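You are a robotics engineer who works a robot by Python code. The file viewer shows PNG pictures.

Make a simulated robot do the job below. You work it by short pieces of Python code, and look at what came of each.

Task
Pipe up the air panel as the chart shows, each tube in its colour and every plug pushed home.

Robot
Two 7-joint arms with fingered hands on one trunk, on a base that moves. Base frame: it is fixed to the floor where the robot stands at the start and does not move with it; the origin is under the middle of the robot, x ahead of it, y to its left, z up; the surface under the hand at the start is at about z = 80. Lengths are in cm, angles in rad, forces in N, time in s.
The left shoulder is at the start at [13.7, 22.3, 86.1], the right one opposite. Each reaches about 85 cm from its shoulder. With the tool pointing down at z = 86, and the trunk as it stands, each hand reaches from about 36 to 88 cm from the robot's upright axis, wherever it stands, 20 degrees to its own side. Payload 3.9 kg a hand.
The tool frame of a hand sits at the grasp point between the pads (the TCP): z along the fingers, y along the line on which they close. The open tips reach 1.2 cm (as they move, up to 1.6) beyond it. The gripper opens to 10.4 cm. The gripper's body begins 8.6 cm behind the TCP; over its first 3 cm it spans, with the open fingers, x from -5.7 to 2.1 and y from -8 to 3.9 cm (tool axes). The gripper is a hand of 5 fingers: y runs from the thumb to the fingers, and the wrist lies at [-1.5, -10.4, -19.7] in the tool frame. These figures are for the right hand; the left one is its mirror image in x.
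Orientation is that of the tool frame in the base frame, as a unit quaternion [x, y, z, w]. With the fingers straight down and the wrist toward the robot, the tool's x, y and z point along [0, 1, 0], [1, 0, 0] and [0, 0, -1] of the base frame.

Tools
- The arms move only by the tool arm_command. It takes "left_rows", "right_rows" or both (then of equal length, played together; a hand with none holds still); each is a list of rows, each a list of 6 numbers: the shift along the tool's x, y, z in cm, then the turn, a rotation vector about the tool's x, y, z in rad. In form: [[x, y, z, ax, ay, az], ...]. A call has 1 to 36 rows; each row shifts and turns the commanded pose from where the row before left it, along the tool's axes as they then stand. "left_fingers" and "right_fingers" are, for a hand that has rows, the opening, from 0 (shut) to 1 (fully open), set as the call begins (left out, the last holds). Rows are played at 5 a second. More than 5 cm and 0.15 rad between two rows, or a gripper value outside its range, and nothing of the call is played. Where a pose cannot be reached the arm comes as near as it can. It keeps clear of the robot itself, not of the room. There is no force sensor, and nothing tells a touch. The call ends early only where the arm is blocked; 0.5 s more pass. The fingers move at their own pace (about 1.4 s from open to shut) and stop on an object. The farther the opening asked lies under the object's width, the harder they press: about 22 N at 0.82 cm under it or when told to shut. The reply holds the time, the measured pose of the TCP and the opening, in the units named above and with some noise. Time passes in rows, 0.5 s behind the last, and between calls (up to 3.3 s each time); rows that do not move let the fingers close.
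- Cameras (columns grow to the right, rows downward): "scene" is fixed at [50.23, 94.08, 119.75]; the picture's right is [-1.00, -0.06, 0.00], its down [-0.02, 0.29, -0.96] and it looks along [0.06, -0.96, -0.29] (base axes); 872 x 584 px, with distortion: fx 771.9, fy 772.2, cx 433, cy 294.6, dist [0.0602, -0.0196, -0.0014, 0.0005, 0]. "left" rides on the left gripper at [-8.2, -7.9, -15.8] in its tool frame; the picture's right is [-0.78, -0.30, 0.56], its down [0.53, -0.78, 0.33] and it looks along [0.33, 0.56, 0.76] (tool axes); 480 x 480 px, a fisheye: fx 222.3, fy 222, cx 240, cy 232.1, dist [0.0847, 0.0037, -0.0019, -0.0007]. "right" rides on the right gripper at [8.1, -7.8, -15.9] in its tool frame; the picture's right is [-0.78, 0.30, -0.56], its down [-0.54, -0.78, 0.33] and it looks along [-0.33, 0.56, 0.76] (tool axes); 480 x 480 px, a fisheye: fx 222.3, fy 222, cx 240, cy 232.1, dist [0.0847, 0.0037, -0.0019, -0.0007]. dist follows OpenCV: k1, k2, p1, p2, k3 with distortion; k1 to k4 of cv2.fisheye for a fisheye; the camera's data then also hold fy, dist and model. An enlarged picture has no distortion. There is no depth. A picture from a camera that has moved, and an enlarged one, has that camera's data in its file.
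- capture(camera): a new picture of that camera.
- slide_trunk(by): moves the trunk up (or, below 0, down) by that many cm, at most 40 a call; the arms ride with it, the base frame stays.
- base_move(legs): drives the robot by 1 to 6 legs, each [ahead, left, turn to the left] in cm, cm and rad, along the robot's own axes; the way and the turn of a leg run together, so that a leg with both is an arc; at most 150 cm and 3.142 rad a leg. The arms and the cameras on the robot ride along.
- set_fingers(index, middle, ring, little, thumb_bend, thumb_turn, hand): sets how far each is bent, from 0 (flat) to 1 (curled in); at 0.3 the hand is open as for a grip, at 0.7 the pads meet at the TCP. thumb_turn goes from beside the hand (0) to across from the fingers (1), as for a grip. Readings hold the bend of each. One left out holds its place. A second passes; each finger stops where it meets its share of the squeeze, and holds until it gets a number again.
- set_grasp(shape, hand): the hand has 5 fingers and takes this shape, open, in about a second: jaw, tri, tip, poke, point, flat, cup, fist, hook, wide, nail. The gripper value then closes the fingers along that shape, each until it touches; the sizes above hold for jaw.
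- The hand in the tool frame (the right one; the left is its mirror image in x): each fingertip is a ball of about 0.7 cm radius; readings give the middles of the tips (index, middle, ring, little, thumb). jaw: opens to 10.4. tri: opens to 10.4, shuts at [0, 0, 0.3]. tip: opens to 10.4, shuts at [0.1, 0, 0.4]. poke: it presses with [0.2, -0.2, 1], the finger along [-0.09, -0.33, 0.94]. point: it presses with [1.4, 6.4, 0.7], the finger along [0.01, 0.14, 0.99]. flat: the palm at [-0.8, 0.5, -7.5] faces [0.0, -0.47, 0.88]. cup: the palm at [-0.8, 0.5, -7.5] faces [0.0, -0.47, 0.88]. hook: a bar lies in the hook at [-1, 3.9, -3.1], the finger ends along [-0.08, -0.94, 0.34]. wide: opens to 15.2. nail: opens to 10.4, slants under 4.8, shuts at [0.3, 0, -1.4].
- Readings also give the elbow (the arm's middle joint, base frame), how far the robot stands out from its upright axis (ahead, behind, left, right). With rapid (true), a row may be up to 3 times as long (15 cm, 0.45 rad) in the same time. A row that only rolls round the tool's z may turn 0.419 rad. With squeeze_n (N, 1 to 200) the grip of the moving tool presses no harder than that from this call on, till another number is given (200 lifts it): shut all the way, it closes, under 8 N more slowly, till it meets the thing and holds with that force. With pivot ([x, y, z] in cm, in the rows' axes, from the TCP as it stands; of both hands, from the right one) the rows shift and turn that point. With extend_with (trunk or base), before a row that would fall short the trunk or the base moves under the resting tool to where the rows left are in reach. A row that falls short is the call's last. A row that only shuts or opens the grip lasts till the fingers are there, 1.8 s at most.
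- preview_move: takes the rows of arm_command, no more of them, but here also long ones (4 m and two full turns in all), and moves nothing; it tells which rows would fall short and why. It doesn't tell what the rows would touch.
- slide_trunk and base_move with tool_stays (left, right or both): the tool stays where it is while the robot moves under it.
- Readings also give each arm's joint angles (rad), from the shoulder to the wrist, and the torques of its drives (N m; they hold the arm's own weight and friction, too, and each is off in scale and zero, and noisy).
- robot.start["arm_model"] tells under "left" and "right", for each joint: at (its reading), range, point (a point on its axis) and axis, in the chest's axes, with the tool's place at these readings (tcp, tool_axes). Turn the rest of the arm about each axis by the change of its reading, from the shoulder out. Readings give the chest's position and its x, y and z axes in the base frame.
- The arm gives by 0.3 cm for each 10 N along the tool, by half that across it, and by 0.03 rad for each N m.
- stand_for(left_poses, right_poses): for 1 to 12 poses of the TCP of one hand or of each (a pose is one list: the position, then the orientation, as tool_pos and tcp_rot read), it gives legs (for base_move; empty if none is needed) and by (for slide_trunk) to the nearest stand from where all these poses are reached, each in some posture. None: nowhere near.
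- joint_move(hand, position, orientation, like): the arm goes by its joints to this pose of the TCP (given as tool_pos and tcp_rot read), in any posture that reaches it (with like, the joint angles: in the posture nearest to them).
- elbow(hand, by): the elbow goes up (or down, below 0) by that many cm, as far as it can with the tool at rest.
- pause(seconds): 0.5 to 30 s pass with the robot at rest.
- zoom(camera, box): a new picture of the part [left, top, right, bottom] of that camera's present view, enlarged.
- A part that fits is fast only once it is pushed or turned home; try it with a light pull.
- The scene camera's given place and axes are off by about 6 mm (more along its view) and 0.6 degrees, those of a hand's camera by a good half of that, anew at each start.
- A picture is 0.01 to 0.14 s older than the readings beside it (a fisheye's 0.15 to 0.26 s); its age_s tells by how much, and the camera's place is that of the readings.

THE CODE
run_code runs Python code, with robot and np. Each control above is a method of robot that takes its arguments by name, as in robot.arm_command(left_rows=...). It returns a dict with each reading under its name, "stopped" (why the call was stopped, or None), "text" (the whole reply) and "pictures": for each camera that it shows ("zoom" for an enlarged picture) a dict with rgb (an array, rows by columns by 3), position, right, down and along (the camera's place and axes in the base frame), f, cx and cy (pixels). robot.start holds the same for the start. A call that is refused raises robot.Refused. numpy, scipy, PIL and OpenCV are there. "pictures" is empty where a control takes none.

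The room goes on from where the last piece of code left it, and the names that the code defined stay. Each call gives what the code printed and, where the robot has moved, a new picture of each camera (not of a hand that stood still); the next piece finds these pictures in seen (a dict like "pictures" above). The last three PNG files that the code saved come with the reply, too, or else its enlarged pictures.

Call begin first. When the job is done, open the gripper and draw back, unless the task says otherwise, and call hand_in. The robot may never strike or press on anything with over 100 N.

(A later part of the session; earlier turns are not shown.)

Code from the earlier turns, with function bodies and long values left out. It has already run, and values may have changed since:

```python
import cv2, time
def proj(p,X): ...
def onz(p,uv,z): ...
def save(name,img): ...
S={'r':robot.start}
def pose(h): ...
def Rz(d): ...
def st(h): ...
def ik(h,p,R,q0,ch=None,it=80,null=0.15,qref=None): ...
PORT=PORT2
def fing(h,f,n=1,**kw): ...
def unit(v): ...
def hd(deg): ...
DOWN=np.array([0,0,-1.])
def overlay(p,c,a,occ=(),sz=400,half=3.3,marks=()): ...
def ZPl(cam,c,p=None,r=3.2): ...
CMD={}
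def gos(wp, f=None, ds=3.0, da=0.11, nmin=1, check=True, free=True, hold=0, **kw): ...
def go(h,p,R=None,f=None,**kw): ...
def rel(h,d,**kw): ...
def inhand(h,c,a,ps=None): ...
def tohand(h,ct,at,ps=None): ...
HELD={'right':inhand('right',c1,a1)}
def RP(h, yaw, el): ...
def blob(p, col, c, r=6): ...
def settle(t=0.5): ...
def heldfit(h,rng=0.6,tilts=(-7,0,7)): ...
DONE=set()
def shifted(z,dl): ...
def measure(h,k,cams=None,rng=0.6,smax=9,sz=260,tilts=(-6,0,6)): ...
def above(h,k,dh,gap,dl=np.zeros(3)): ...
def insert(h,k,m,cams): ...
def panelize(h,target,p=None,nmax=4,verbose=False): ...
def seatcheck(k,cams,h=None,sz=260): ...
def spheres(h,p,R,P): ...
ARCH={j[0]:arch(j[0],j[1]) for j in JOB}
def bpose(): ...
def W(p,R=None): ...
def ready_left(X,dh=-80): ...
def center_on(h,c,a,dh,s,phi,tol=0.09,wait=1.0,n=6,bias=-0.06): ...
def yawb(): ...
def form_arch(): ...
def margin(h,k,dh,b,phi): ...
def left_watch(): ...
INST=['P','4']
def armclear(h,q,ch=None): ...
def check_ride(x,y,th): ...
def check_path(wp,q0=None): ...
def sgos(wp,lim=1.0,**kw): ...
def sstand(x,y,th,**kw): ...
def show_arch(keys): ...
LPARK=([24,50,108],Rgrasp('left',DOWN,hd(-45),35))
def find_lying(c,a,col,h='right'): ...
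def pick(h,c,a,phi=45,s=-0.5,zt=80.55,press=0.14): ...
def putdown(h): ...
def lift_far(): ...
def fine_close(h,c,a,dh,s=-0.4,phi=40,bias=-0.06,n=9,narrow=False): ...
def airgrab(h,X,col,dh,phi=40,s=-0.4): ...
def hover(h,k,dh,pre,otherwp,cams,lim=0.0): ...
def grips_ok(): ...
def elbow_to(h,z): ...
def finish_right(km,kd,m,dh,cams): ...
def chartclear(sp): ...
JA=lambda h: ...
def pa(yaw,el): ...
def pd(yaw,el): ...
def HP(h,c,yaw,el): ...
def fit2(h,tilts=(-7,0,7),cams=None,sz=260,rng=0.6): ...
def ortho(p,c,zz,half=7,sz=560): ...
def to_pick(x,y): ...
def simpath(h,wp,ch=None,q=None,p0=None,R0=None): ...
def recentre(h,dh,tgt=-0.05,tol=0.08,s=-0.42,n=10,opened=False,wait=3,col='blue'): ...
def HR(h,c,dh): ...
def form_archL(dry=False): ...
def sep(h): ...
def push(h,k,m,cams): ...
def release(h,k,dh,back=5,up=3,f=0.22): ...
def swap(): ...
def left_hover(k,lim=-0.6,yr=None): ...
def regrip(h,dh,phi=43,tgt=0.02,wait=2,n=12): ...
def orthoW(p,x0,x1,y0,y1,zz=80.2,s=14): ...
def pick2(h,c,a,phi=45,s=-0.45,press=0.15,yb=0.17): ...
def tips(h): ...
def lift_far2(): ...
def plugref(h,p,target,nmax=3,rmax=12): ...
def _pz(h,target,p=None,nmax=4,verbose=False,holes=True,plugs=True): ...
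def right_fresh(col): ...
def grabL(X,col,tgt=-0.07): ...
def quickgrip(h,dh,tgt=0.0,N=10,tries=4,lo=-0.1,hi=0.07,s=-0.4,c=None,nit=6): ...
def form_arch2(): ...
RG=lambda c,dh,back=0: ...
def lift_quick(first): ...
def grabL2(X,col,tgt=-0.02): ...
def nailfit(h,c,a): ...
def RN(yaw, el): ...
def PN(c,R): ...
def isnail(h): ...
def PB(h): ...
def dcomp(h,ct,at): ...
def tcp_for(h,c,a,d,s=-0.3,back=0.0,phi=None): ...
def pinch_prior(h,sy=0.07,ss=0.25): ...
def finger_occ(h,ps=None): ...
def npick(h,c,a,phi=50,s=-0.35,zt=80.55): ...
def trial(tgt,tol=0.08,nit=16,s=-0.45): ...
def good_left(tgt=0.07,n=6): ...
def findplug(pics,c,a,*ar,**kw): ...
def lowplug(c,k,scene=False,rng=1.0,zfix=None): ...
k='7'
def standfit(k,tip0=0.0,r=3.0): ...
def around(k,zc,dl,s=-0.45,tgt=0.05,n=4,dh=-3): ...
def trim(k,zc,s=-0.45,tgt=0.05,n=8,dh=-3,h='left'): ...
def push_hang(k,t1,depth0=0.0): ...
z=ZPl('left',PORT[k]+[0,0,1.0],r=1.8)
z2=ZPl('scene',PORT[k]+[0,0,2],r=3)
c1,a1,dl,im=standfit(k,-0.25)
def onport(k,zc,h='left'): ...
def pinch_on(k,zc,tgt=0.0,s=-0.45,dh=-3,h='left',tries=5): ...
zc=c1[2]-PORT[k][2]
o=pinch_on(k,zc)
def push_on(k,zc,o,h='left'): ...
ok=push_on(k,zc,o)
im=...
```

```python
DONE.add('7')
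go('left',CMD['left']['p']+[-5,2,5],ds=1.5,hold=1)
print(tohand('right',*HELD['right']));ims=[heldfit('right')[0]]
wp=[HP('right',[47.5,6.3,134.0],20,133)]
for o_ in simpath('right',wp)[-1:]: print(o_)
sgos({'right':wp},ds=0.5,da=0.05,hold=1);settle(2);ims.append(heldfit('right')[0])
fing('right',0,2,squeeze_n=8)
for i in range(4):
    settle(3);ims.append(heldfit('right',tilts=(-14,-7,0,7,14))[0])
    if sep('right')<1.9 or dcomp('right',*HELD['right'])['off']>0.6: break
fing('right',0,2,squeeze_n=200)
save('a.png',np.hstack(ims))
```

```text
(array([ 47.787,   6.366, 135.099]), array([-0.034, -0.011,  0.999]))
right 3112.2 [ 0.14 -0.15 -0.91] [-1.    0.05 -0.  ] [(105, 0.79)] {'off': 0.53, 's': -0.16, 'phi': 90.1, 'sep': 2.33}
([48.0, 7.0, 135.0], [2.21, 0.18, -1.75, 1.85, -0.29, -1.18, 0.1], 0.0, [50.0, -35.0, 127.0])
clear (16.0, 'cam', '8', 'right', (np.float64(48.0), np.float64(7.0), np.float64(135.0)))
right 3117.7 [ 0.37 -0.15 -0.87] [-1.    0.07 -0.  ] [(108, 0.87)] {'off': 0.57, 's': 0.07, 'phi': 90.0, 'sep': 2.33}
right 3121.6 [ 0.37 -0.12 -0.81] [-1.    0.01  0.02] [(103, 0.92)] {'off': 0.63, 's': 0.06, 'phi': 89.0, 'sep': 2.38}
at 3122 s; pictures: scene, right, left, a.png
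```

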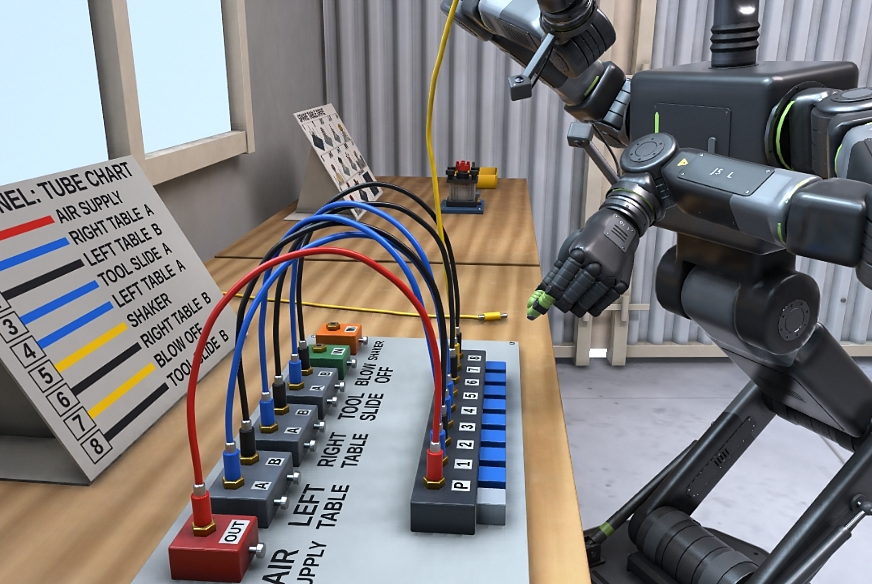

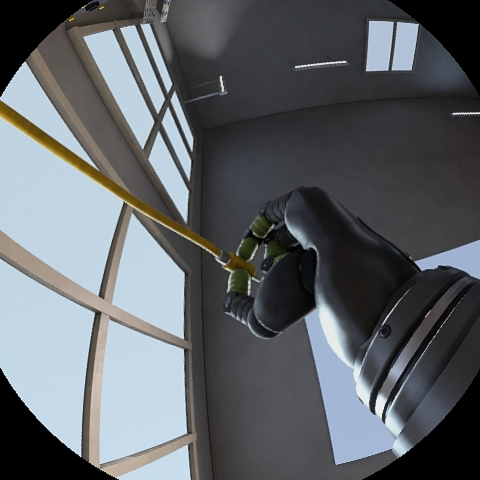

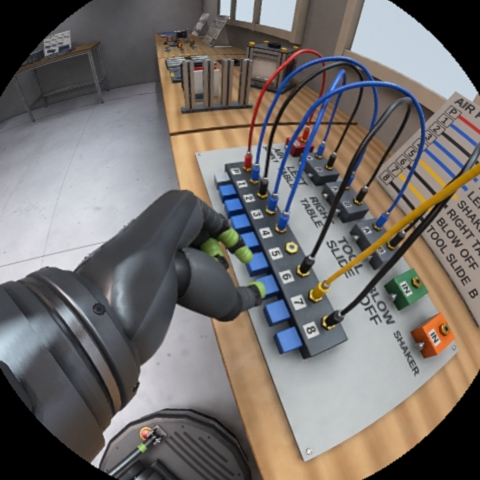

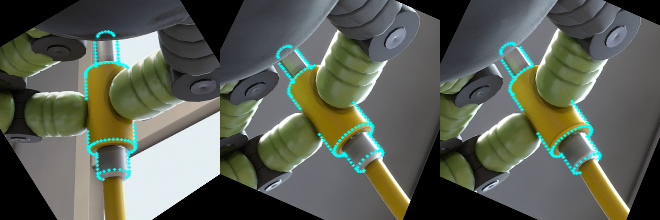

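```python
HELD['right']=(np.array([0.35,-0.14,-0.9]),unit([-1,0.02,0.0]))
def poseF(c,yaw,phi,back=0.0,s=0.0):
    return tcp_for('right',c,hd(yaw),DOWN,s=s,back=back,phi=phi)
for yw in (-45,-30):
    wpL=[HP('right',[52,4,133],10,80),HP('right',[60,-5,124],-25,35),HP('right',[66,-12,108],yw,-15),HP('right',[68,-16,94],yw,-25),HP('right',[68,-17,84],yw,-10),HP('right',[68,-17,80.6],yw,0),poseF([68,-17,80.6],yw,48)]
    r_=simpath('right',wpL)
    for o_ in r_[::5]+r_[-1:]: print(o_)
    print(check_path({'right':wpL}))
```

```text
([49.0, 6.0, 135.0], [2.27, 0.17, -1.74, 1.86, -0.12, -1.2, 0.12], 0.0, [50.0, -36.0, 129.0])
([52.0, 5.0, 134.0], [2.33, 0.18, -1.51, 1.73, 0.62, -1.23, -0.04], 0.0, [48.0, -36.0, 130.0])
([56.0, 1.0, 130.0], [2.31, 0.18, -1.41, 1.54, 0.99, -1.43, 0.02], 0.0, [49.0, -36.0, 130.0])
([60.0, -4.0, 125.0], [2.23, 0.23, -1.37, 1.39, 1.19, -1.61, 0.21], 0.0, [51.0, -37.0, 128.0])
([63.0, -9.0, 115.0], [2.01, 0.48, -1.29, 1.5, 1.33, -1.53, 0.53], 0.0, [55.0, -44.0, 121.0])
([66.0, -13.0, 105.0], [1.7, 0.76, -1.21, 1.61, 1.46, -1.27, 0.69], 0.0, [56.0, -52.0, 112.0])
([68.0, -16.0, 93.0], [1.42, 0.91, -1.22, 1.64, 1.5, -0.98, 0.56], 0.0, [55.0, -57.0, 106.0])
([68.0, -17.0, 83.0], [1.33, 0.88, -1.35, 1.7, 1.11, -0.92, 0.68], 0.0, [54.0, -56.0, 103.0])
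([69.0, -17.0, 80.0], [1.35, 0.73, -1.51, 1.77, 0.62, -1.23, 0.83], 0.0, [55.0, -51.0, 103.0])
([69.0, -18.0, 80.0], [1.38, 0.56, -1.67, 1.75, 0.35, -1.53, 0.81], 0.0, [56.0, -46.0, 102.0])
(12.3, 'cam', '8', 'right', (np.float64(69.0), np.float64(-18.0), np.float64(80.0)))
([49.0, 6.0, 135.0], [2.27, 0.17, -1.74, 1.86, -0.12, -1.2, 0.12], 0.0, [50.0, -36.0, 129.0])
([52.0, 5.0, 134.0], [2.33, 0.18, -1.51, 1.73, 0.62, -1.23, -0.04], 0.0, [48.0, -36.0, 130.0])
([56.0, 1.0, 130.0], [2.31, 0.18, -1.41, 1.54, 0.99, -1.43, 0.02], 0.0, [49.0, -36.0, 130.0])
([60.0, -4.0, 125.0], [2.23, 0.23, -1.37, 1.39, 1.19, -1.61, 0.21], 0.0, [51.0, -37.0, 128.0])
([63.0, -9.0, 115.0], [2.0, 0.49, -1.27, 1.46, 1.4, -1.51, 0.37], 0.0, [55.0, -44.0, 121.0])
([66.0, -13.0, 105.0], [1.67, 0.73, -1.16, 1.47, 1.63, -1.29, 0.33], 0.0, [56.0, -51.0, 111.0])
([68.0, -16.0, 93.0], [1.39, 0.84, -1.15, 1.47, 1.72, -1.09, 0.14], 0.0, [55.0, -55.0, 105.0])
([68.0, -17.0, 83.0], [1.29, 0.86, -1.27, 1.59, 1.37, -0.91, 0.22], 0.0, [54.0, -56.0, 103.0])
([69.0, -17.0, 80.0], [1.29, 0.79, -1.42, 1.77, 0.7, -1.06, 0.52], 0.0, [55.0, -54.0, 102.0])
([69.0, -17.0, 80.0], [1.28, 0.68, -1.55, 1.84, 0.27, -1.32, 0.58], 0.0, [55.0, -50.0, 100.0])
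(16.3, 'ix', '8', 'right', (np.float64(64.0), np.float64(-9.0), np.float64(113.0)))
at 3122 s; pictures: none, as the robot has not moved
```

```python
yw=-42
wpL=[HP('right',[52,4,133],10,80),HP('right',[60,-5,124],-25,35),HP('right',[66,-12,108],yw,-15),HP('right',[68,-16,94],yw,-25),HP('right',[68,-17,84],yw,-10)]
sgos({'right':wpL},ds=1.3,da=0.08,hold=1);settle(0.5);print(sep('right'))
left_watch();settle()
i1=heldfit('right')[0];save('a.png',i1)
```

```text
clear (16.5, 'ix', '8', 'right', (np.float64(64.0), np.float64(-9.0), np.float64(113.0)))
2.12
right 3138.7 [ 0.18 -0.18 -0.5 ] [-0.99  0.01 -0.1 ] [(103, 0.89)] {'off': 0.95, 's': -0.03, 'phi': 95.8, 'sep': 1.94}
at 3139 s; pictures: scene, right, left, a.png
```

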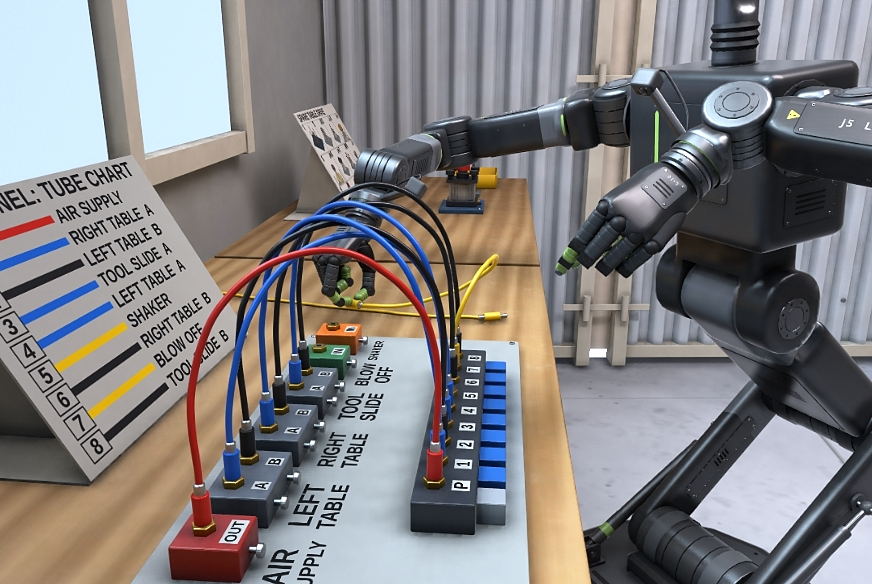

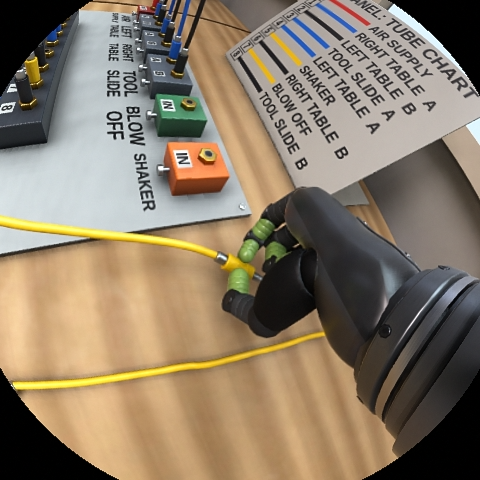

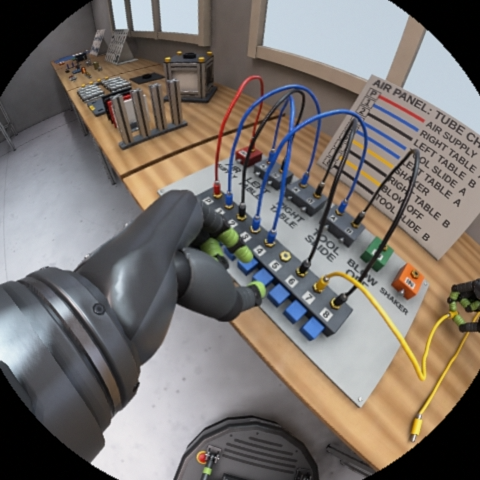

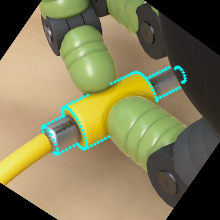

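```python
p,R=HP('right',[68.3,-17.3,80.7],-38,-3);go('right',p,R,ds=0.9,hold=1,free=False);print(sep('right'))
c,a=tohand('right',*HELD['right']);fing('right',0.25,3);HELD.pop('right');settle(1.5)
z=ZPl('right',c,r=5);occ=finger_occ('right');c1,a1,ql=findplug([z],c,a,occ,rng=1.5,tilts=(-20,-10,0,10,20));print(c1,a1,ql)
save('a.png',overlay(z,c1,a1,occ,half=5,sz=400)['rgb'])
```

```text
0.9199999999999999
[ 68.713 -16.008  81.282] [ 0.871 -0.49   0.041] [(72, 0.81)]
at 3144 s; pictures: scene, right, a.png
```

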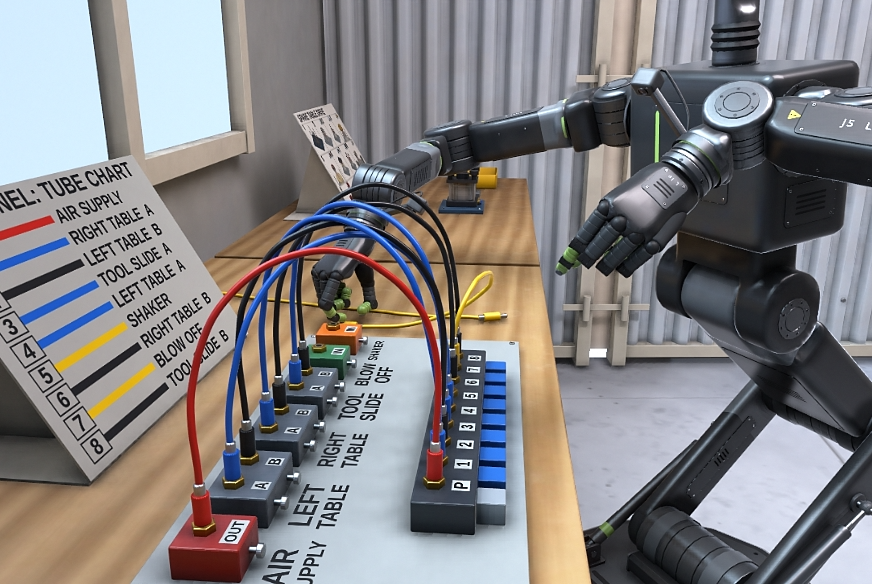

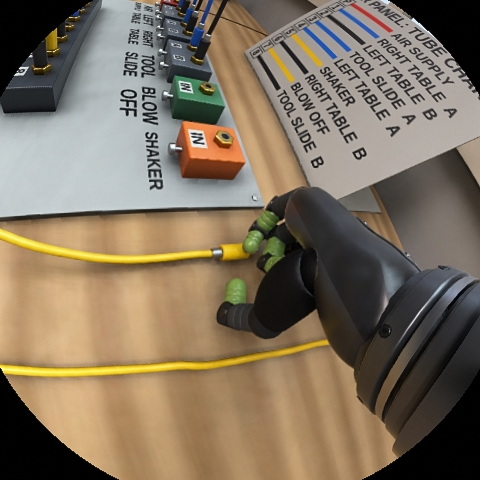

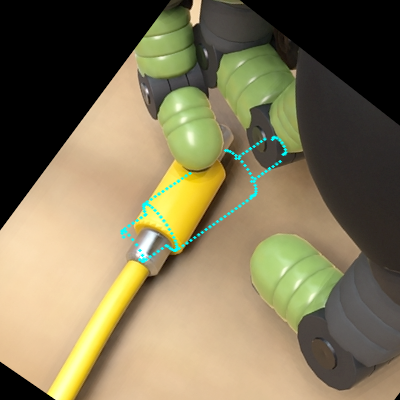

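```python
rel('right',[0,0,5],ds=0.8,hold=1);settle(0.5)
cg=np.array([69.3,-15.5,80.55]);z=ZPl('right',cg,r=5);b=blob(z,'yellow',cg);print(b)
best=None
for yy in (-20,-5,10):
    c1,a1,ql=findplug([z],onz(z,proj(z,b),80.58),hd(yy),finger_occ('right'),rng=1.5,tilts=(-8,0,8),zfix=80.58);print(c1,a1,ql)
    if best is None or ql[0][0]*ql[0][1]>best[0]: best=(ql[0][0]*ql[0][1],c1,a1)
_,c1,a1=best;save('a.png',overlay(z,c1,a1,finger_occ('right'),half=5,sz=400)['rgb'])
a1=unit([a1[0],a1[1],0]);wp=[tcp_for('right',c1,a1,DOWN,s=-0.35,back=5,phi=46),tcp_for('right',c1,a1,DOWN,s=-0.35,back=0,phi=46)]
for o_ in simpath('right',wp)[::2]: print(o_)
print(check_path({'right':wp}))
```

```text
[ 69.152 -15.942  80.395]
[ 68.833 -16.041  80.58 ] [ 0.981 -0.192  0.011] [(121, 0.74)]
[ 68.855 -15.977  80.581] [ 0.997 -0.071  0.009] [(139, 0.91)]
[ 68.883 -16.051  80.58 ] [1.    0.019 0.003] [(120, 0.84)]
([69.0, -17.0, 85.0], [1.4, 0.88, -1.39, 1.68, 1.19, -0.92, 0.43], 0.0, [55.0, -56.0, 105.0])
([69.0, -17.0, 85.0], [1.41, 0.87, -1.42, 1.74, 1.04, -0.92, 0.39], 0.0, [55.0, -56.0, 105.0])
([69.0, -17.0, 85.0], [1.41, 0.86, -1.46, 1.8, 0.88, -0.92, 0.34], 0.0, [55.0, -56.0, 105.0])
([69.0, -16.0, 85.0], [1.41, 0.85, -1.49, 1.85, 0.71, -0.92, 0.28], 0.0, [55.0, -55.0, 105.0])
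([70.0, -16.0, 85.0], [1.39, 0.85, -1.53, 1.89, 0.54, -0.91, 0.22], 0.0, [55.0, -55.0, 104.0])
([70.0, -16.0, 82.0], [1.33, 0.84, -1.56, 1.88, 0.38, -0.87, 0.21], 0.0, [54.0, -55.0, 103.0])
(18.8, 'ix', '8', 'right', (np.float64(70.0), np.float64(-16.0), np.float64(80.0)))
at 3147 s; pictures: scene, right, a.png
```

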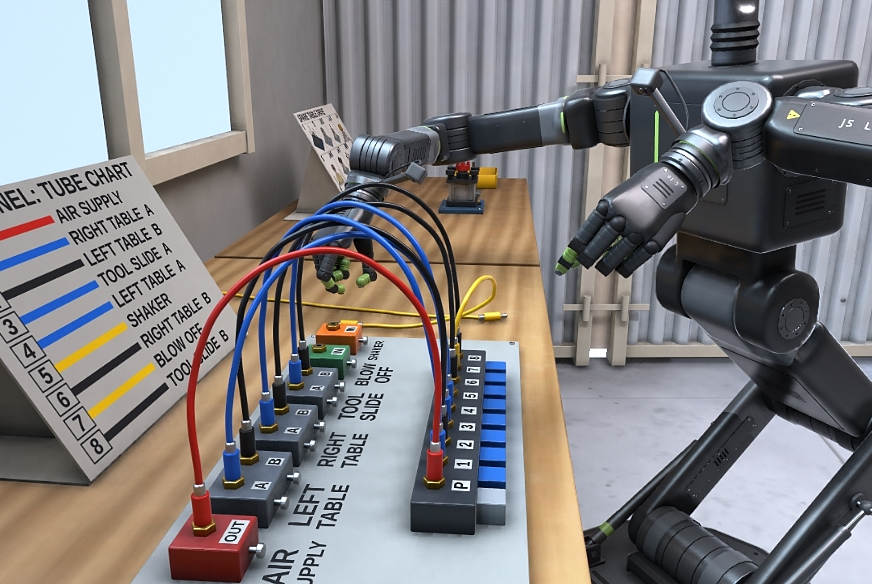

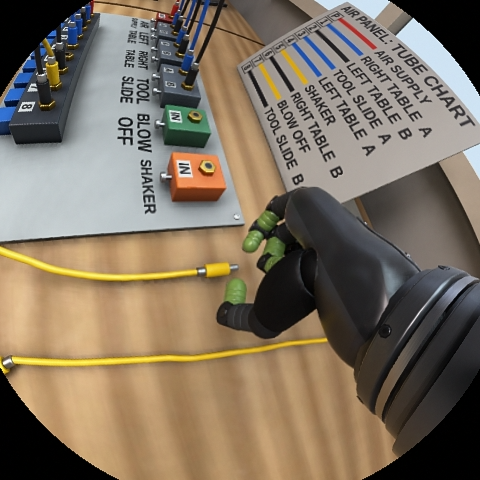

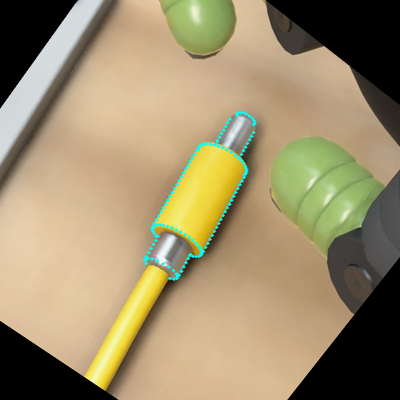

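```python
cP,aP=c1.copy(),a1.copy()
sgos({'right':wp[:1]},ds=1.0,da=0.08,f={'right':0.23},hold=1)
HELD['right']=(PB('right')+np.array([0.0,0,0.55]),unit([-np.sin(np.radians(52)),0,np.cos(np.radians(52))]))
def wpBO(kd,dh):
    P=PORT[kd]
    return [HP('right',[68,-15,91],-15,-12),HP('right',[67,-10,104],-40,-45),HP('right',[P[0]-0.5,P[1]-6,108],dh-180,-80),HR('right',[P[0]+0.3,P[1]-2.5,96],dh),above('right',kd,dh,1.5)]
w_=wpBO('BO',120);r_=simpath('right',w_)
for o_ in r_[::3]+r_[-1:]: print(o_)
print(check_path({'right':w_}))
HELD.pop('right')
zl=ZPl('left',PORT['BO']+[0,0,2],r=6);save('a.png',zl['rgb'])
```

```text
clear (19.0, 'ix', '8', 'right', (np.float64(70.0), np.float64(-16.0), np.float64(85.0)))
([69.0, -16.0, 86.0], [1.43, 0.84, -1.54, 1.9, 0.58, -0.94, 0.19], 0.0, [55.0, -55.0, 105.0])
([69.0, -15.0, 90.0], [1.54, 0.8, -1.46, 1.83, 0.92, -1.07, 0.21], 0.0, [56.0, -53.0, 108.0])
([68.0, -13.0, 97.0], [1.63, 0.72, -1.34, 1.69, 1.17, -1.19, 0.37], 0.0, [56.0, -51.0, 110.0])
([67.0, -10.0, 103.0], [1.7, 0.64, -1.24, 1.53, 1.35, -1.3, 0.56], 0.0, [57.0, -48.0, 112.0])
([68.0, -6.0, 105.0], [1.65, 0.61, -1.17, 1.43, 1.4, -1.18, 0.75], 0.0, [57.0, -47.0, 111.0])
([69.0, -3.0, 107.0], [1.59, 0.58, -1.1, 1.38, 1.4, -1.04, 0.99], 0.0, [57.0, -46.0, 109.0])
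([70.0, -0.0, 100.0], [1.42, 0.56, -1.1, 1.35, 1.39, -0.84, 0.96], 0.0, [56.0, -46.0, 105.0])
([70.0, 2.0, 93.0], [1.29, 0.5, -1.1, 1.26, 1.41, -0.69, 0.86], 0.0, [55.0, -45.0, 101.0])
([69.0, 4.0, 88.0], [1.21, 0.42, -1.11, 1.15, 1.41, -0.6, 0.76], 0.0, [54.0, -42.0, 98.0])
([69.0, 4.0, 88.0], [1.21, 0.42, -1.11, 1.15, 1.41, -0.6, 0.76], 0.0, [54.0, -42.0, 98.0])
(4.5, 'ix', '8', 'right', (np.float64(69.0), np.float64(4.0), np.float64(88.0)))
at 3150 s; pictures: scene, right, a.png
```

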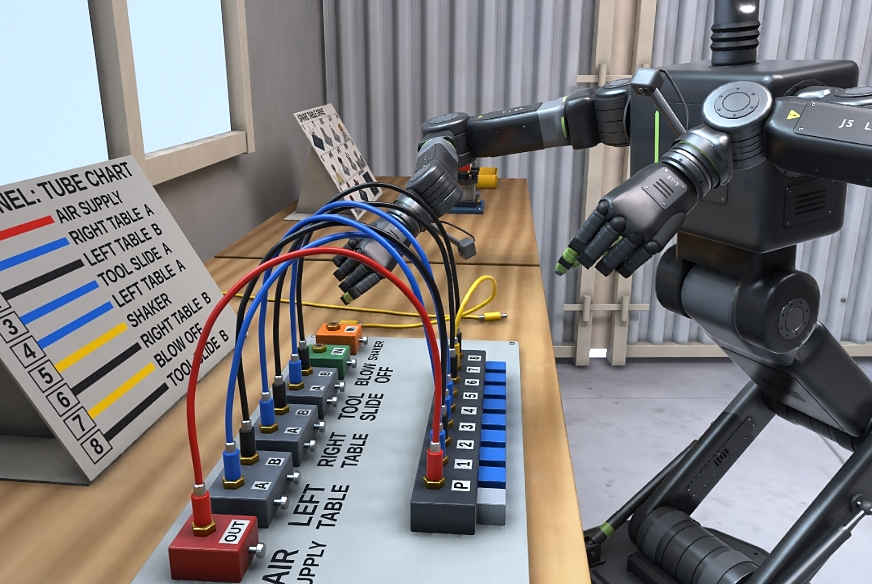

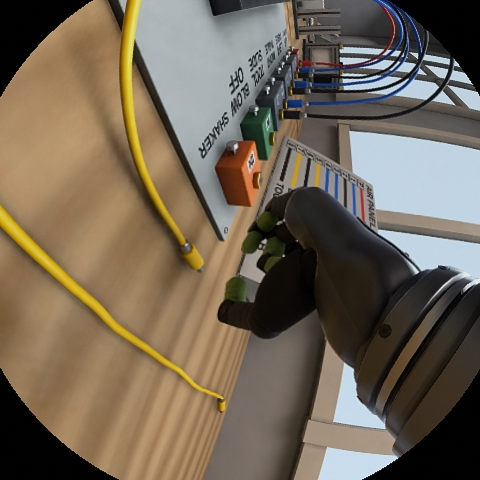

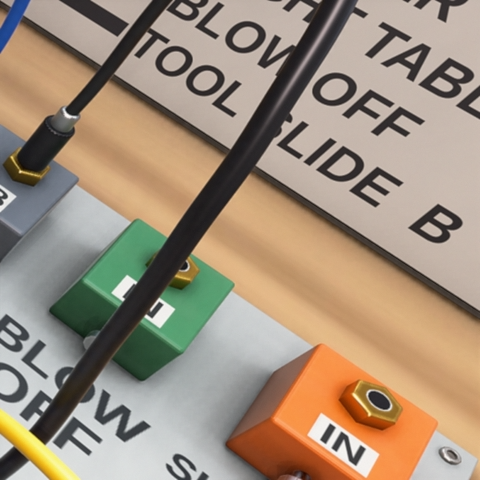

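```python
sgos({'left':[(CMD['left']['p']+[0,12,0],None)]},ds=2.5,hold=1)
d=npick('right',cP,aP,phi=45,s=-0.45);print(d)
assert d['sep']>2.0 and d['off']<0.62,d
w_=wpBO('BO',120)
sgos({'right':w_[:3]},ds=1.8,da=0.1,hold=1);i1=heldfit('right',tilts=(-14,-7,0,7,14))[0];save('b.png',i1);assert sep('right')>1.95
sgos({'right':[HR('right',PORT['BO']+[0.3,-2.5,11.5],120),above('right','BO',120,2.0)]},ds=1.5,hold=2);settle()
m=measure('right','BO',['scene','right','left'],sz=300);save('c.png',m['im'])
```

```text
clear (11.7, 'ix', '2', 'left', (np.float64(39.0), np.float64(26.0), np.float64(99.0)))
hover [ 68.951 -15.974  80.829] [ 0.998 -0.06  -0.01 ] [(122, 0.94)]
near [ 69.148 -15.862  80.634] [(110, 0.87)] {'off': 0.75, 's': -0.43, 'phi': 45.2, 'sep': 3.92}
  lag [ 0.01 -0.07  0.05] pinch z 81.09
  lag [ 0.12 -0.   -0.07] pinch z 80.80
  lag [ 0.04 -0.06 -0.  ] pinch z 80.70
  lag [ 0.06 -0.02  0.14] pinch z 80.66
right 3160.7 [ 0.35 -0.21 -1.13] [-0.7   0.01  0.71] [(96, 0.88)] {'off': 0.25, 's': -0.18, 'phi': 44.6, 'sep': 2.56}
right 3162.2 [ 0.48 -0.13 -1.22] [-0.71 -0.01  0.71] [(94, 0.94)] {'off': 0.28, 's': -0.02, 'phi': 45.1, 'sep': 2.53}
right 3163.6 [ 0.52 -0.17 -1.15] [-0.7   0.01  0.71] [(95, 0.87)] {'off': 0.36, 's': -0.05, 'phi': 44.8, 'sep': 2.4}
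{'off': 0.36, 's': -0.05, 'phi': 44.8, 'sep': 2.4}
clear (10.8, 'ix', '8', 'right', (np.float64(69.0), np.float64(-3.0), np.float64(107.0)))
right 3169.0 [ 0.47 -0.17 -1.17] [-0.75 -0.01  0.67] [(94, 0.97)] {'off': 0.31, 's': -0.06, 'phi': 48.2, 'sep': 2.4}
clear (4.5, 'ix', '8', 'right', (np.float64(70.0), np.float64(4.0), np.float64(88.0)))
3172.8 tip-port [0.15 0.   2.23] axis [-0.02   0.018 -1.   ] [(134, 0.98), (95, 0.95), (127, 1.0)] {'off': 0.32, 's': -0.03, 'phi': 46.5, 'sep': 2.4}
at 3173 s; pictures: scene, right, left, a.png, b.png, c.png
```

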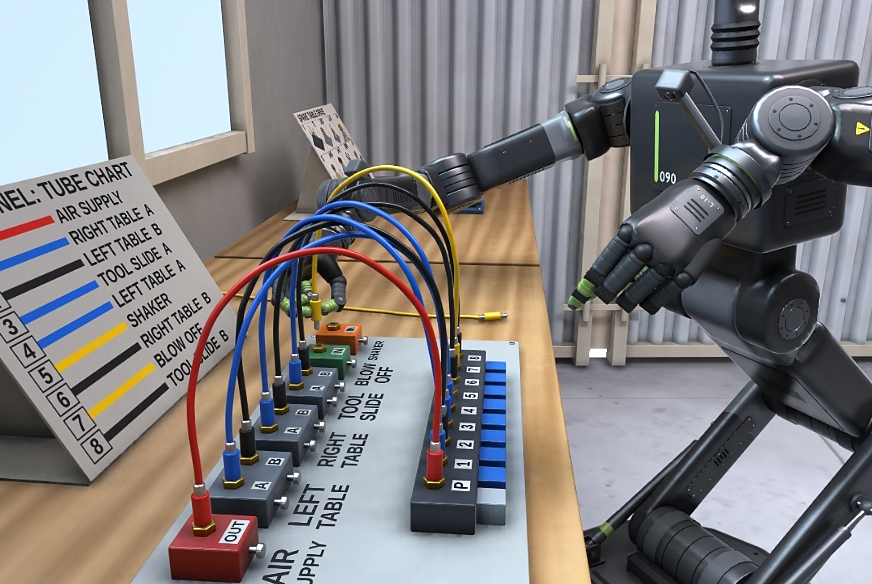

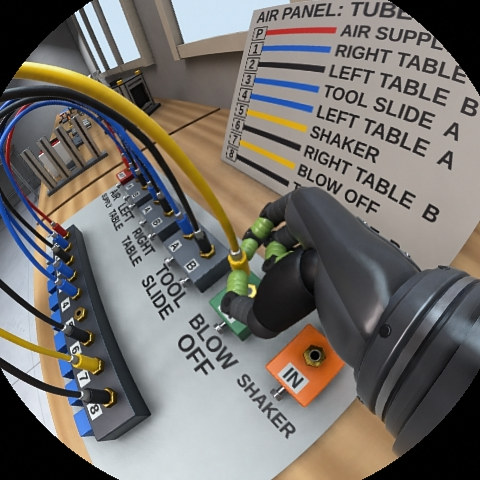

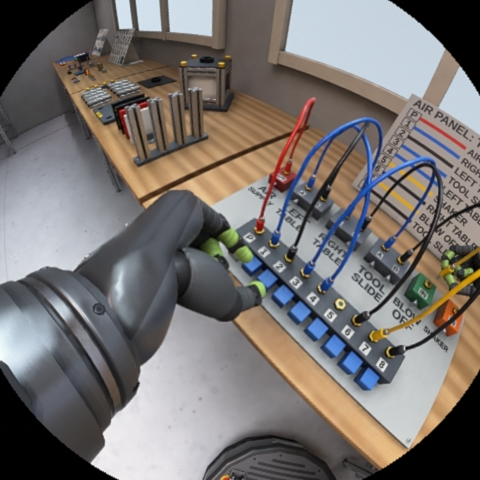

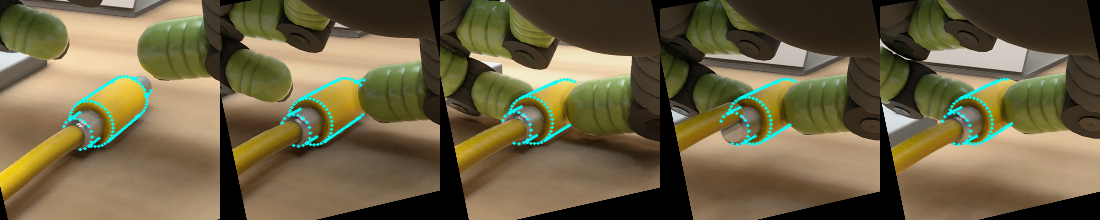

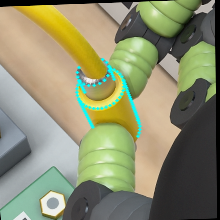

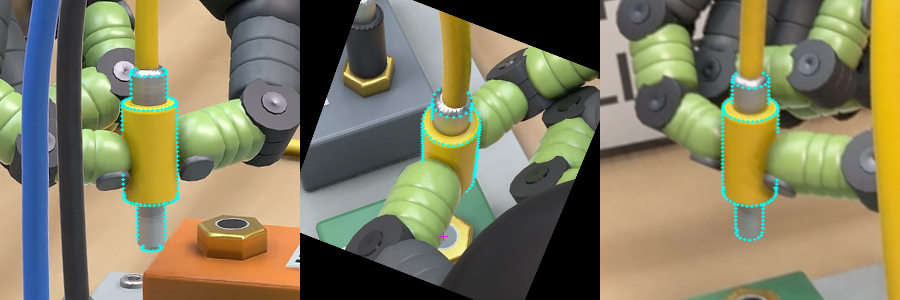

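```python
m,ok=insert('right','BO',m,['scene','right','left'])
```

```text
reached within [ 0.02  0.06 -0.01]
3174.8 tip-port [-0.03  0.    0.47] axis [-0.018  0.013 -1.   ] [(132, 0.86), (95, 0.95), (128, 0.98)] {'off': 0.25, 's': 0.12, 'phi': 46.8, 'sep': 2.4}
3176.2 tip-port [0.01 0.06 0.24] axis [-0.024  0.02  -1.   ] [(133, 0.92), (94, 0.98), (126, 0.98)] {'off': 0.31, 's': -0.16, 'phi': 46.3, 'sep': 2.4}
3178.6 tip-port [ 0.   -0.03 -0.39] axis [-0.016  0.001 -1.   ] [(114, 0.91), (93, 0.94), (107, 0.99)] {'off': 0.22, 's': -0.06, 'phi': 47.5, 'sep': 2.41}
BO depth 1.30 [-0.024 -0.015 -1.   ] [(104, 0.95), (101, 0.94)]
   lag [-0.05  0.17  0.55] sep 2.31
HOME
at 3182 s; pictures: scene, right, a.png
```

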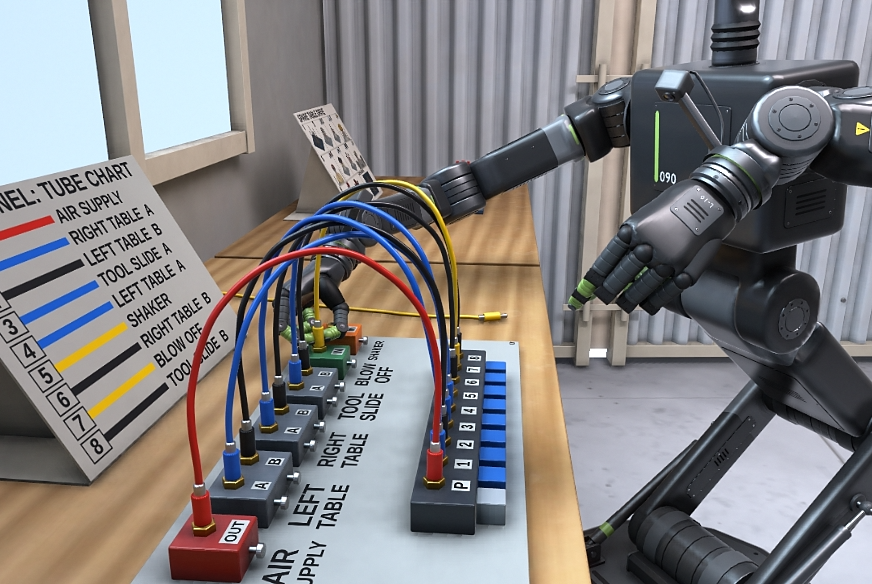

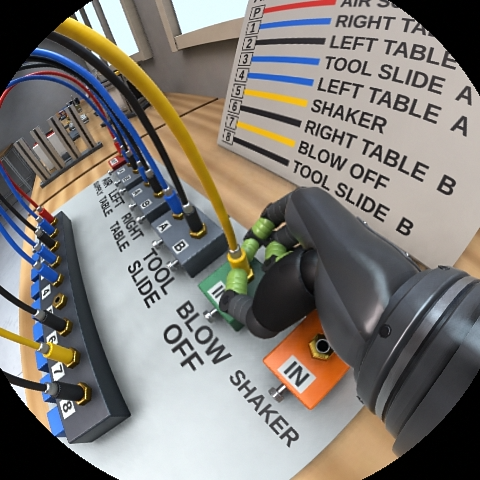

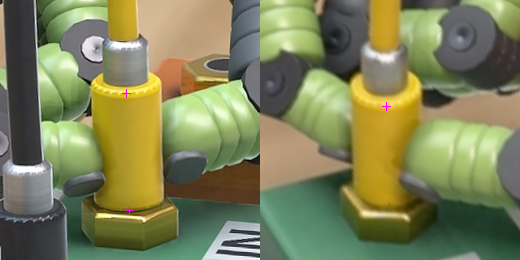

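```python
release('right','BO',120,back=6,up=4,f=0.25);INST.append('7');print(list(ARCH.keys()))
sgos({'right':[(PORT['BO']+[3,-19,12],None)]},lim=-0.5,ds=2,hold=1);settle()
d1,i1=seatcheck('BO',['scene','right','left']);d2,i2=seatcheck('7',['right','left']);save('a.png',np.hstack([i1,i2]))
```

```text
['P', '4', '2', '1', '6', '3', '8', '7', '5']
clear (5.6, 'ix', '7', 'right', (np.float64(72.0), np.float64(-4.0), np.float64(90.0)))
BO depth 1.29 [-0.003  0.003 -1.   ] [(116, 0.96), (115, 0.97), (116, 0.98)]
7 depth 1.29 [ 0.003  0.006 -1.   ] [(116, 0.91), (114, 0.98)]
at 3190 s; pictures: scene, right, a.png
```

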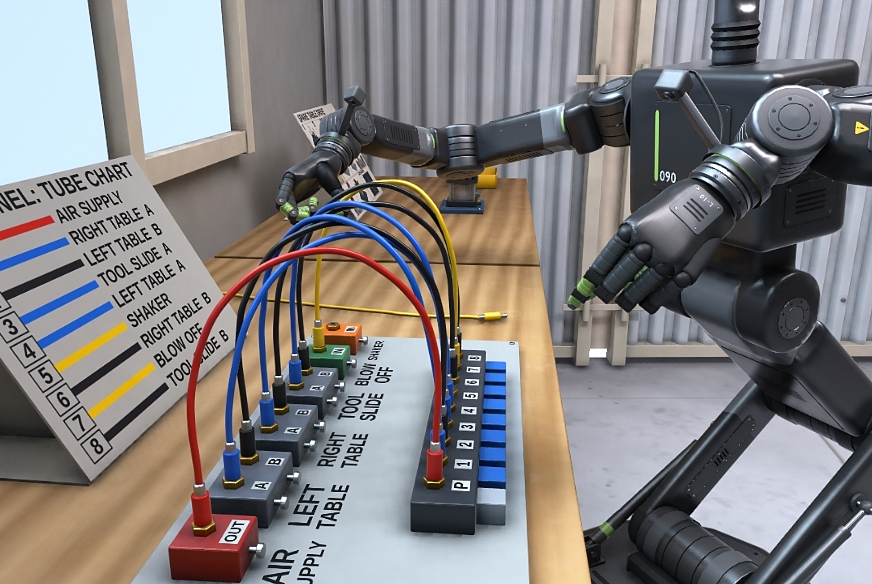

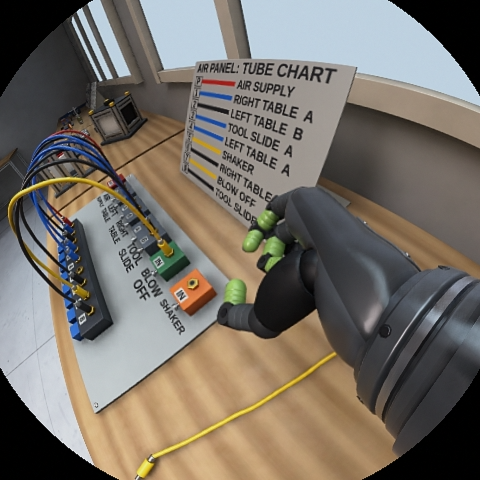

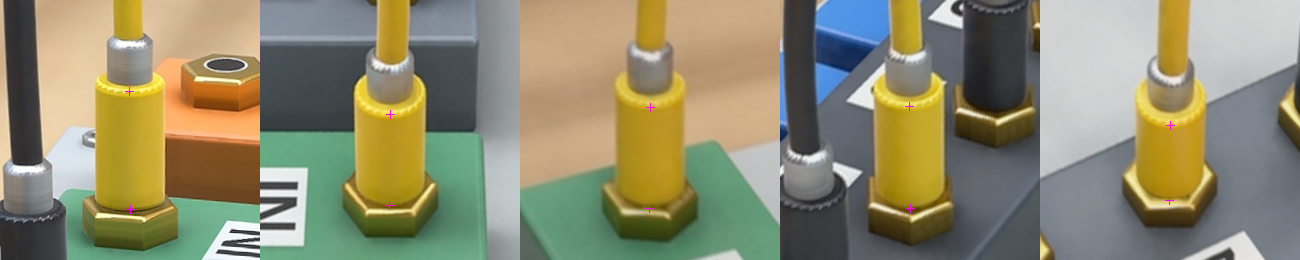

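```python
sgos({'left':[(W([42,38,106]),None),W(*LPARK)],'right':[(np.array([72,-24,104.]),None),W([56,-26,104],RP('right',-45,-5))]},ds=2.5,f={'right':0.23})
sstand(22,-6,0);st('right');print(bpose())
cg=np.array([96.2,-32,80.55]);ag=hd(-45)
wp=[tcp_for('right',cg-3*ag,ag,DOWN,back=7,phi=45),tcp_for('right',cg,ag,DOWN,s=-0.5,back=0,phi=45)]
for o_ in simpath('right',wp)[::3]+simpath('right',wp)[-1:]: print(o_)
p_,R_=wp[-1];q,err,mg,P=ik('right',p_,R_,np.array(simpath('right',wp)[-1][1]),None,it=20,null=0.02);print(chartclear(spheres('right',p_,R_,P)))
```

```text
clear (13.8, 'ix', '2', 'left', (np.float64(37.0), np.float64(26.0), np.float64(100.0)))
ride clear (12.4, 'ix', 'P', 'left', np.float64(1.0))
base [21.82, -5.35, -0.004] []
right [ 77.96 -31.74 104.02] z [ 0.458 -0.455 -0.764] y [0.709 0.706 0.004] w 2.39 q [1.552, 0.965, -1.124, 1.984, 0.935, -1.335, -0.056]
[21.82  -5.35  -0.004]
([80.0, -32.0, 102.0], [1.52, 0.94, -1.15, 1.92, 0.89, -1.28, -0.07], 0.0, [46.0, -53.0, 109.0])
([85.0, -31.0, 97.0], [1.44, 0.84, -1.21, 1.75, 0.76, -1.14, -0.09], 0.0, [48.0, -51.0, 107.0])
([90.0, -31.0, 92.0], [1.38, 0.73, -1.25, 1.52, 0.67, -0.98, -0.13], 0.0, [50.0, -48.0, 104.0])
([95.0, -30.0, 87.0], [1.33, 0.58, -1.28, 1.23, 0.61, -0.81, -0.18], 0.0, [52.0, -44.0, 102.0])
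([96.0, -32.0, 81.0], [1.27, 0.53, -1.29, 1.06, 0.59, -0.66, -0.21], 0.0, [53.0, -43.0, 100.0])
([97.0, -32.0, 80.0], [1.25, 0.5, -1.3, 0.99, 0.6, -0.6, -0.23], 0.0, [53.0, -42.0, 100.0])
(13.6, 'palm')
at 3198 s; pictures: scene, right, left
```

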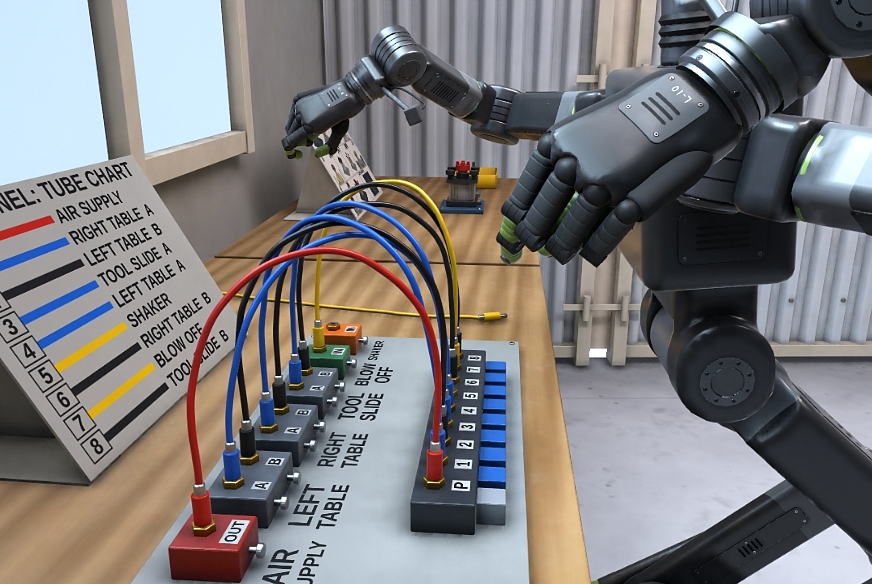

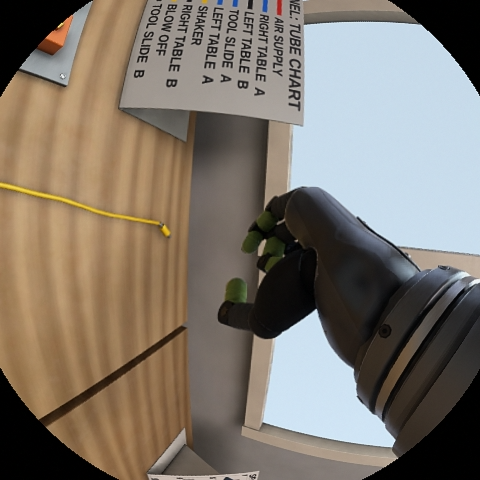

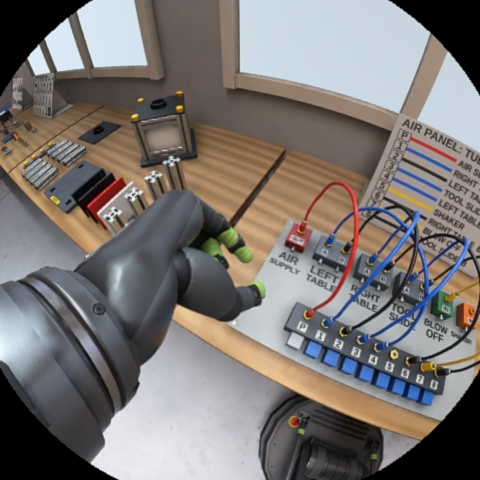

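```python
cP,aP=find_lying(cg,ag,'yellow')
def remap(wp,b):
    Rb=Rz(np.degrees(b[2]));return [W(Rb.T@(p-np.array([b[0],b[1],0])),Rb.T@R) for p,R in wp]
HELD['right']=(PB('right')+np.array([0.15,0,0.3]),unit([-np.sin(np.radians(49)),0,np.cos(np.radians(49))]))
first=[HP('right',[88,-31,97],-30,20),HP('right',[72,-28,118],-22,55)]
def carry(): return [HP('right',[64,-20,130],-10,75),HP('right',[58,-14,138],0,88),HP('right',[47,-3,142],15,92),HP('right',[45.5,8,142],25,92),HP('right',[46,15.7,142],25,92),HP('right',[52.3,15.7,140],22,95)]
for b in [(10,-20,0.5),(6,-20,0.5)]:
    r_=simpath('right',first+remap(first[-1:]+carry(),b));print(b)
    for o_ in r_[::5]+r_[-1:]: print(o_)
HELD.pop('right')
```

```text
clear (24.4, 'cam', '7', 'right', (np.float64(91.0), np.float64(-31.0), np.float64(90.0)))
[ 95.552 -32.33   80.582] [ 0.709 -0.705  0.02 ] [(124, 0.87)]
(10, -20, 0.5)
([94.0, -31.0, 89.0], [1.33, 0.65, -1.28, 1.35, 0.58, -0.81, -0.19], 0.0, [51.0, -46.0, 103.0])
([88.0, -31.0, 99.0], [1.37, 0.92, -1.26, 1.79, 0.5, -0.79, -0.28], 0.0, [46.0, -53.0, 106.0])
([80.0, -30.0, 109.0], [1.41, 1.07, -1.19, 2.16, 0.32, -0.91, -0.25], 0.0, [42.0, -56.0, 108.0])
([73.0, -28.0, 119.0], [1.51, 1.18, -1.11, 2.41, 0.28, -0.97, -0.32], 0.0, [39.0, -57.0, 110.0])
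([73.0, -41.0, 119.0], [1.5, 1.27, -1.11, 2.36, 0.19, -1.24, -0.3], 0.0, [37.0, -59.0, 110.0])
([71.0, -37.0, 126.0], [1.61, 1.18, -1.08, 2.4, 0.14, -1.3, -0.44], 0.0, [40.0, -57.0, 111.0])
([69.0, -28.0, 134.0], [1.75, 1.01, -1.05, 2.39, 0.14, -1.25, -0.6], 0.0, [44.0, -55.0, 114.0])
([66.0, -19.0, 140.0], [1.87, 0.79, -1.05, 2.33, 0.14, -1.2, -0.67], 0.0, [49.0, -50.0, 117.0])
([63.0, -8.0, 143.0], [1.96, 0.51, -1.06, 2.25, 0.12, -1.22, -0.65], 0.0, [53.0, -42.0, 121.0])
([67.0, 2.0, 143.0], [1.9, 0.27, -1.12, 1.97, -0.03, -0.99, -0.58], 0.0, [56.0, -35.0, 119.0])
([73.0, 8.0, 142.0], [1.86, 0.1, -1.18, 1.68, -0.21, -0.84, -0.53], 0.0, [57.0, -29.0, 118.0])
([77.0, 6.0, 141.0], [1.79, 0.14, -1.18, 1.63, -0.32, -0.75, -0.49], 0.0, [58.0, -31.0, 116.0])
(6, -20, 0.5)
([94.0, -31.0, 89.0], [1.33, 0.65, -1.28, 1.35, 0.58, -0.81, -0.19], 0.0, [51.0, -46.0, 103.0])
([88.0, -31.0, 99.0], [1.37, 0.92, -1.26, 1.79, 0.5, -0.79, -0.28], 0.0, [46.0, -53.0, 106.0])
([80.0, -30.0, 109.0], [1.41, 1.07, -1.19, 2.16, 0.32, -0.91, -0.25], 0.0, [42.0, -56.0, 108.0])
([73.0, -28.0, 119.0], [1.51, 1.18, -1.11, 2.41, 0.28, -0.97, -0.32], 0.0, [39.0, -57.0, 110.0])
([76.0, -40.0, 119.0], [1.49, 1.26, -1.11, 2.28, 0.19, -1.12, -0.31], 0.0, [37.0, -58.0, 110.0])
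([75.0, -40.0, 124.0], [1.55, 1.2, -1.09, 2.26, 0.12, -1.17, -0.4], 0.0, [39.0, -58.0, 111.0])
([73.0, -32.0, 133.0], [1.69, 1.07, -1.07, 2.28, 0.1, -1.12, -0.56], 0.0, [42.0, -56.0, 113.0])
([70.0, -23.0, 140.0], [1.81, 0.89, -1.05, 2.25, 0.1, -1.03, -0.65], 0.0, [47.0, -52.0, 115.0])
([67.0, -12.0, 143.0], [1.89, 0.63, -1.06, 2.2, 0.1, -1.08, -0.65], 0.0, [52.0, -46.0, 118.0])
([70.0, -2.0, 143.0], [1.86, 0.37, -1.1, 1.97, -0.02, -0.91, -0.6], 0.0, [56.0, -38.0, 118.0])
([75.0, 7.0, 143.0], [1.84, 0.12, -1.14, 1.64, -0.17, -0.77, -0.55], 0.0, [57.0, -30.0, 118.0])
([80.0, 4.0, 141.0], [1.74, 0.16, -1.13, 1.54, -0.35, -0.62, -0.5], 0.0, [58.0, -31.0, 115.0])
at 3202 s; pictures: scene, right, a.png
```

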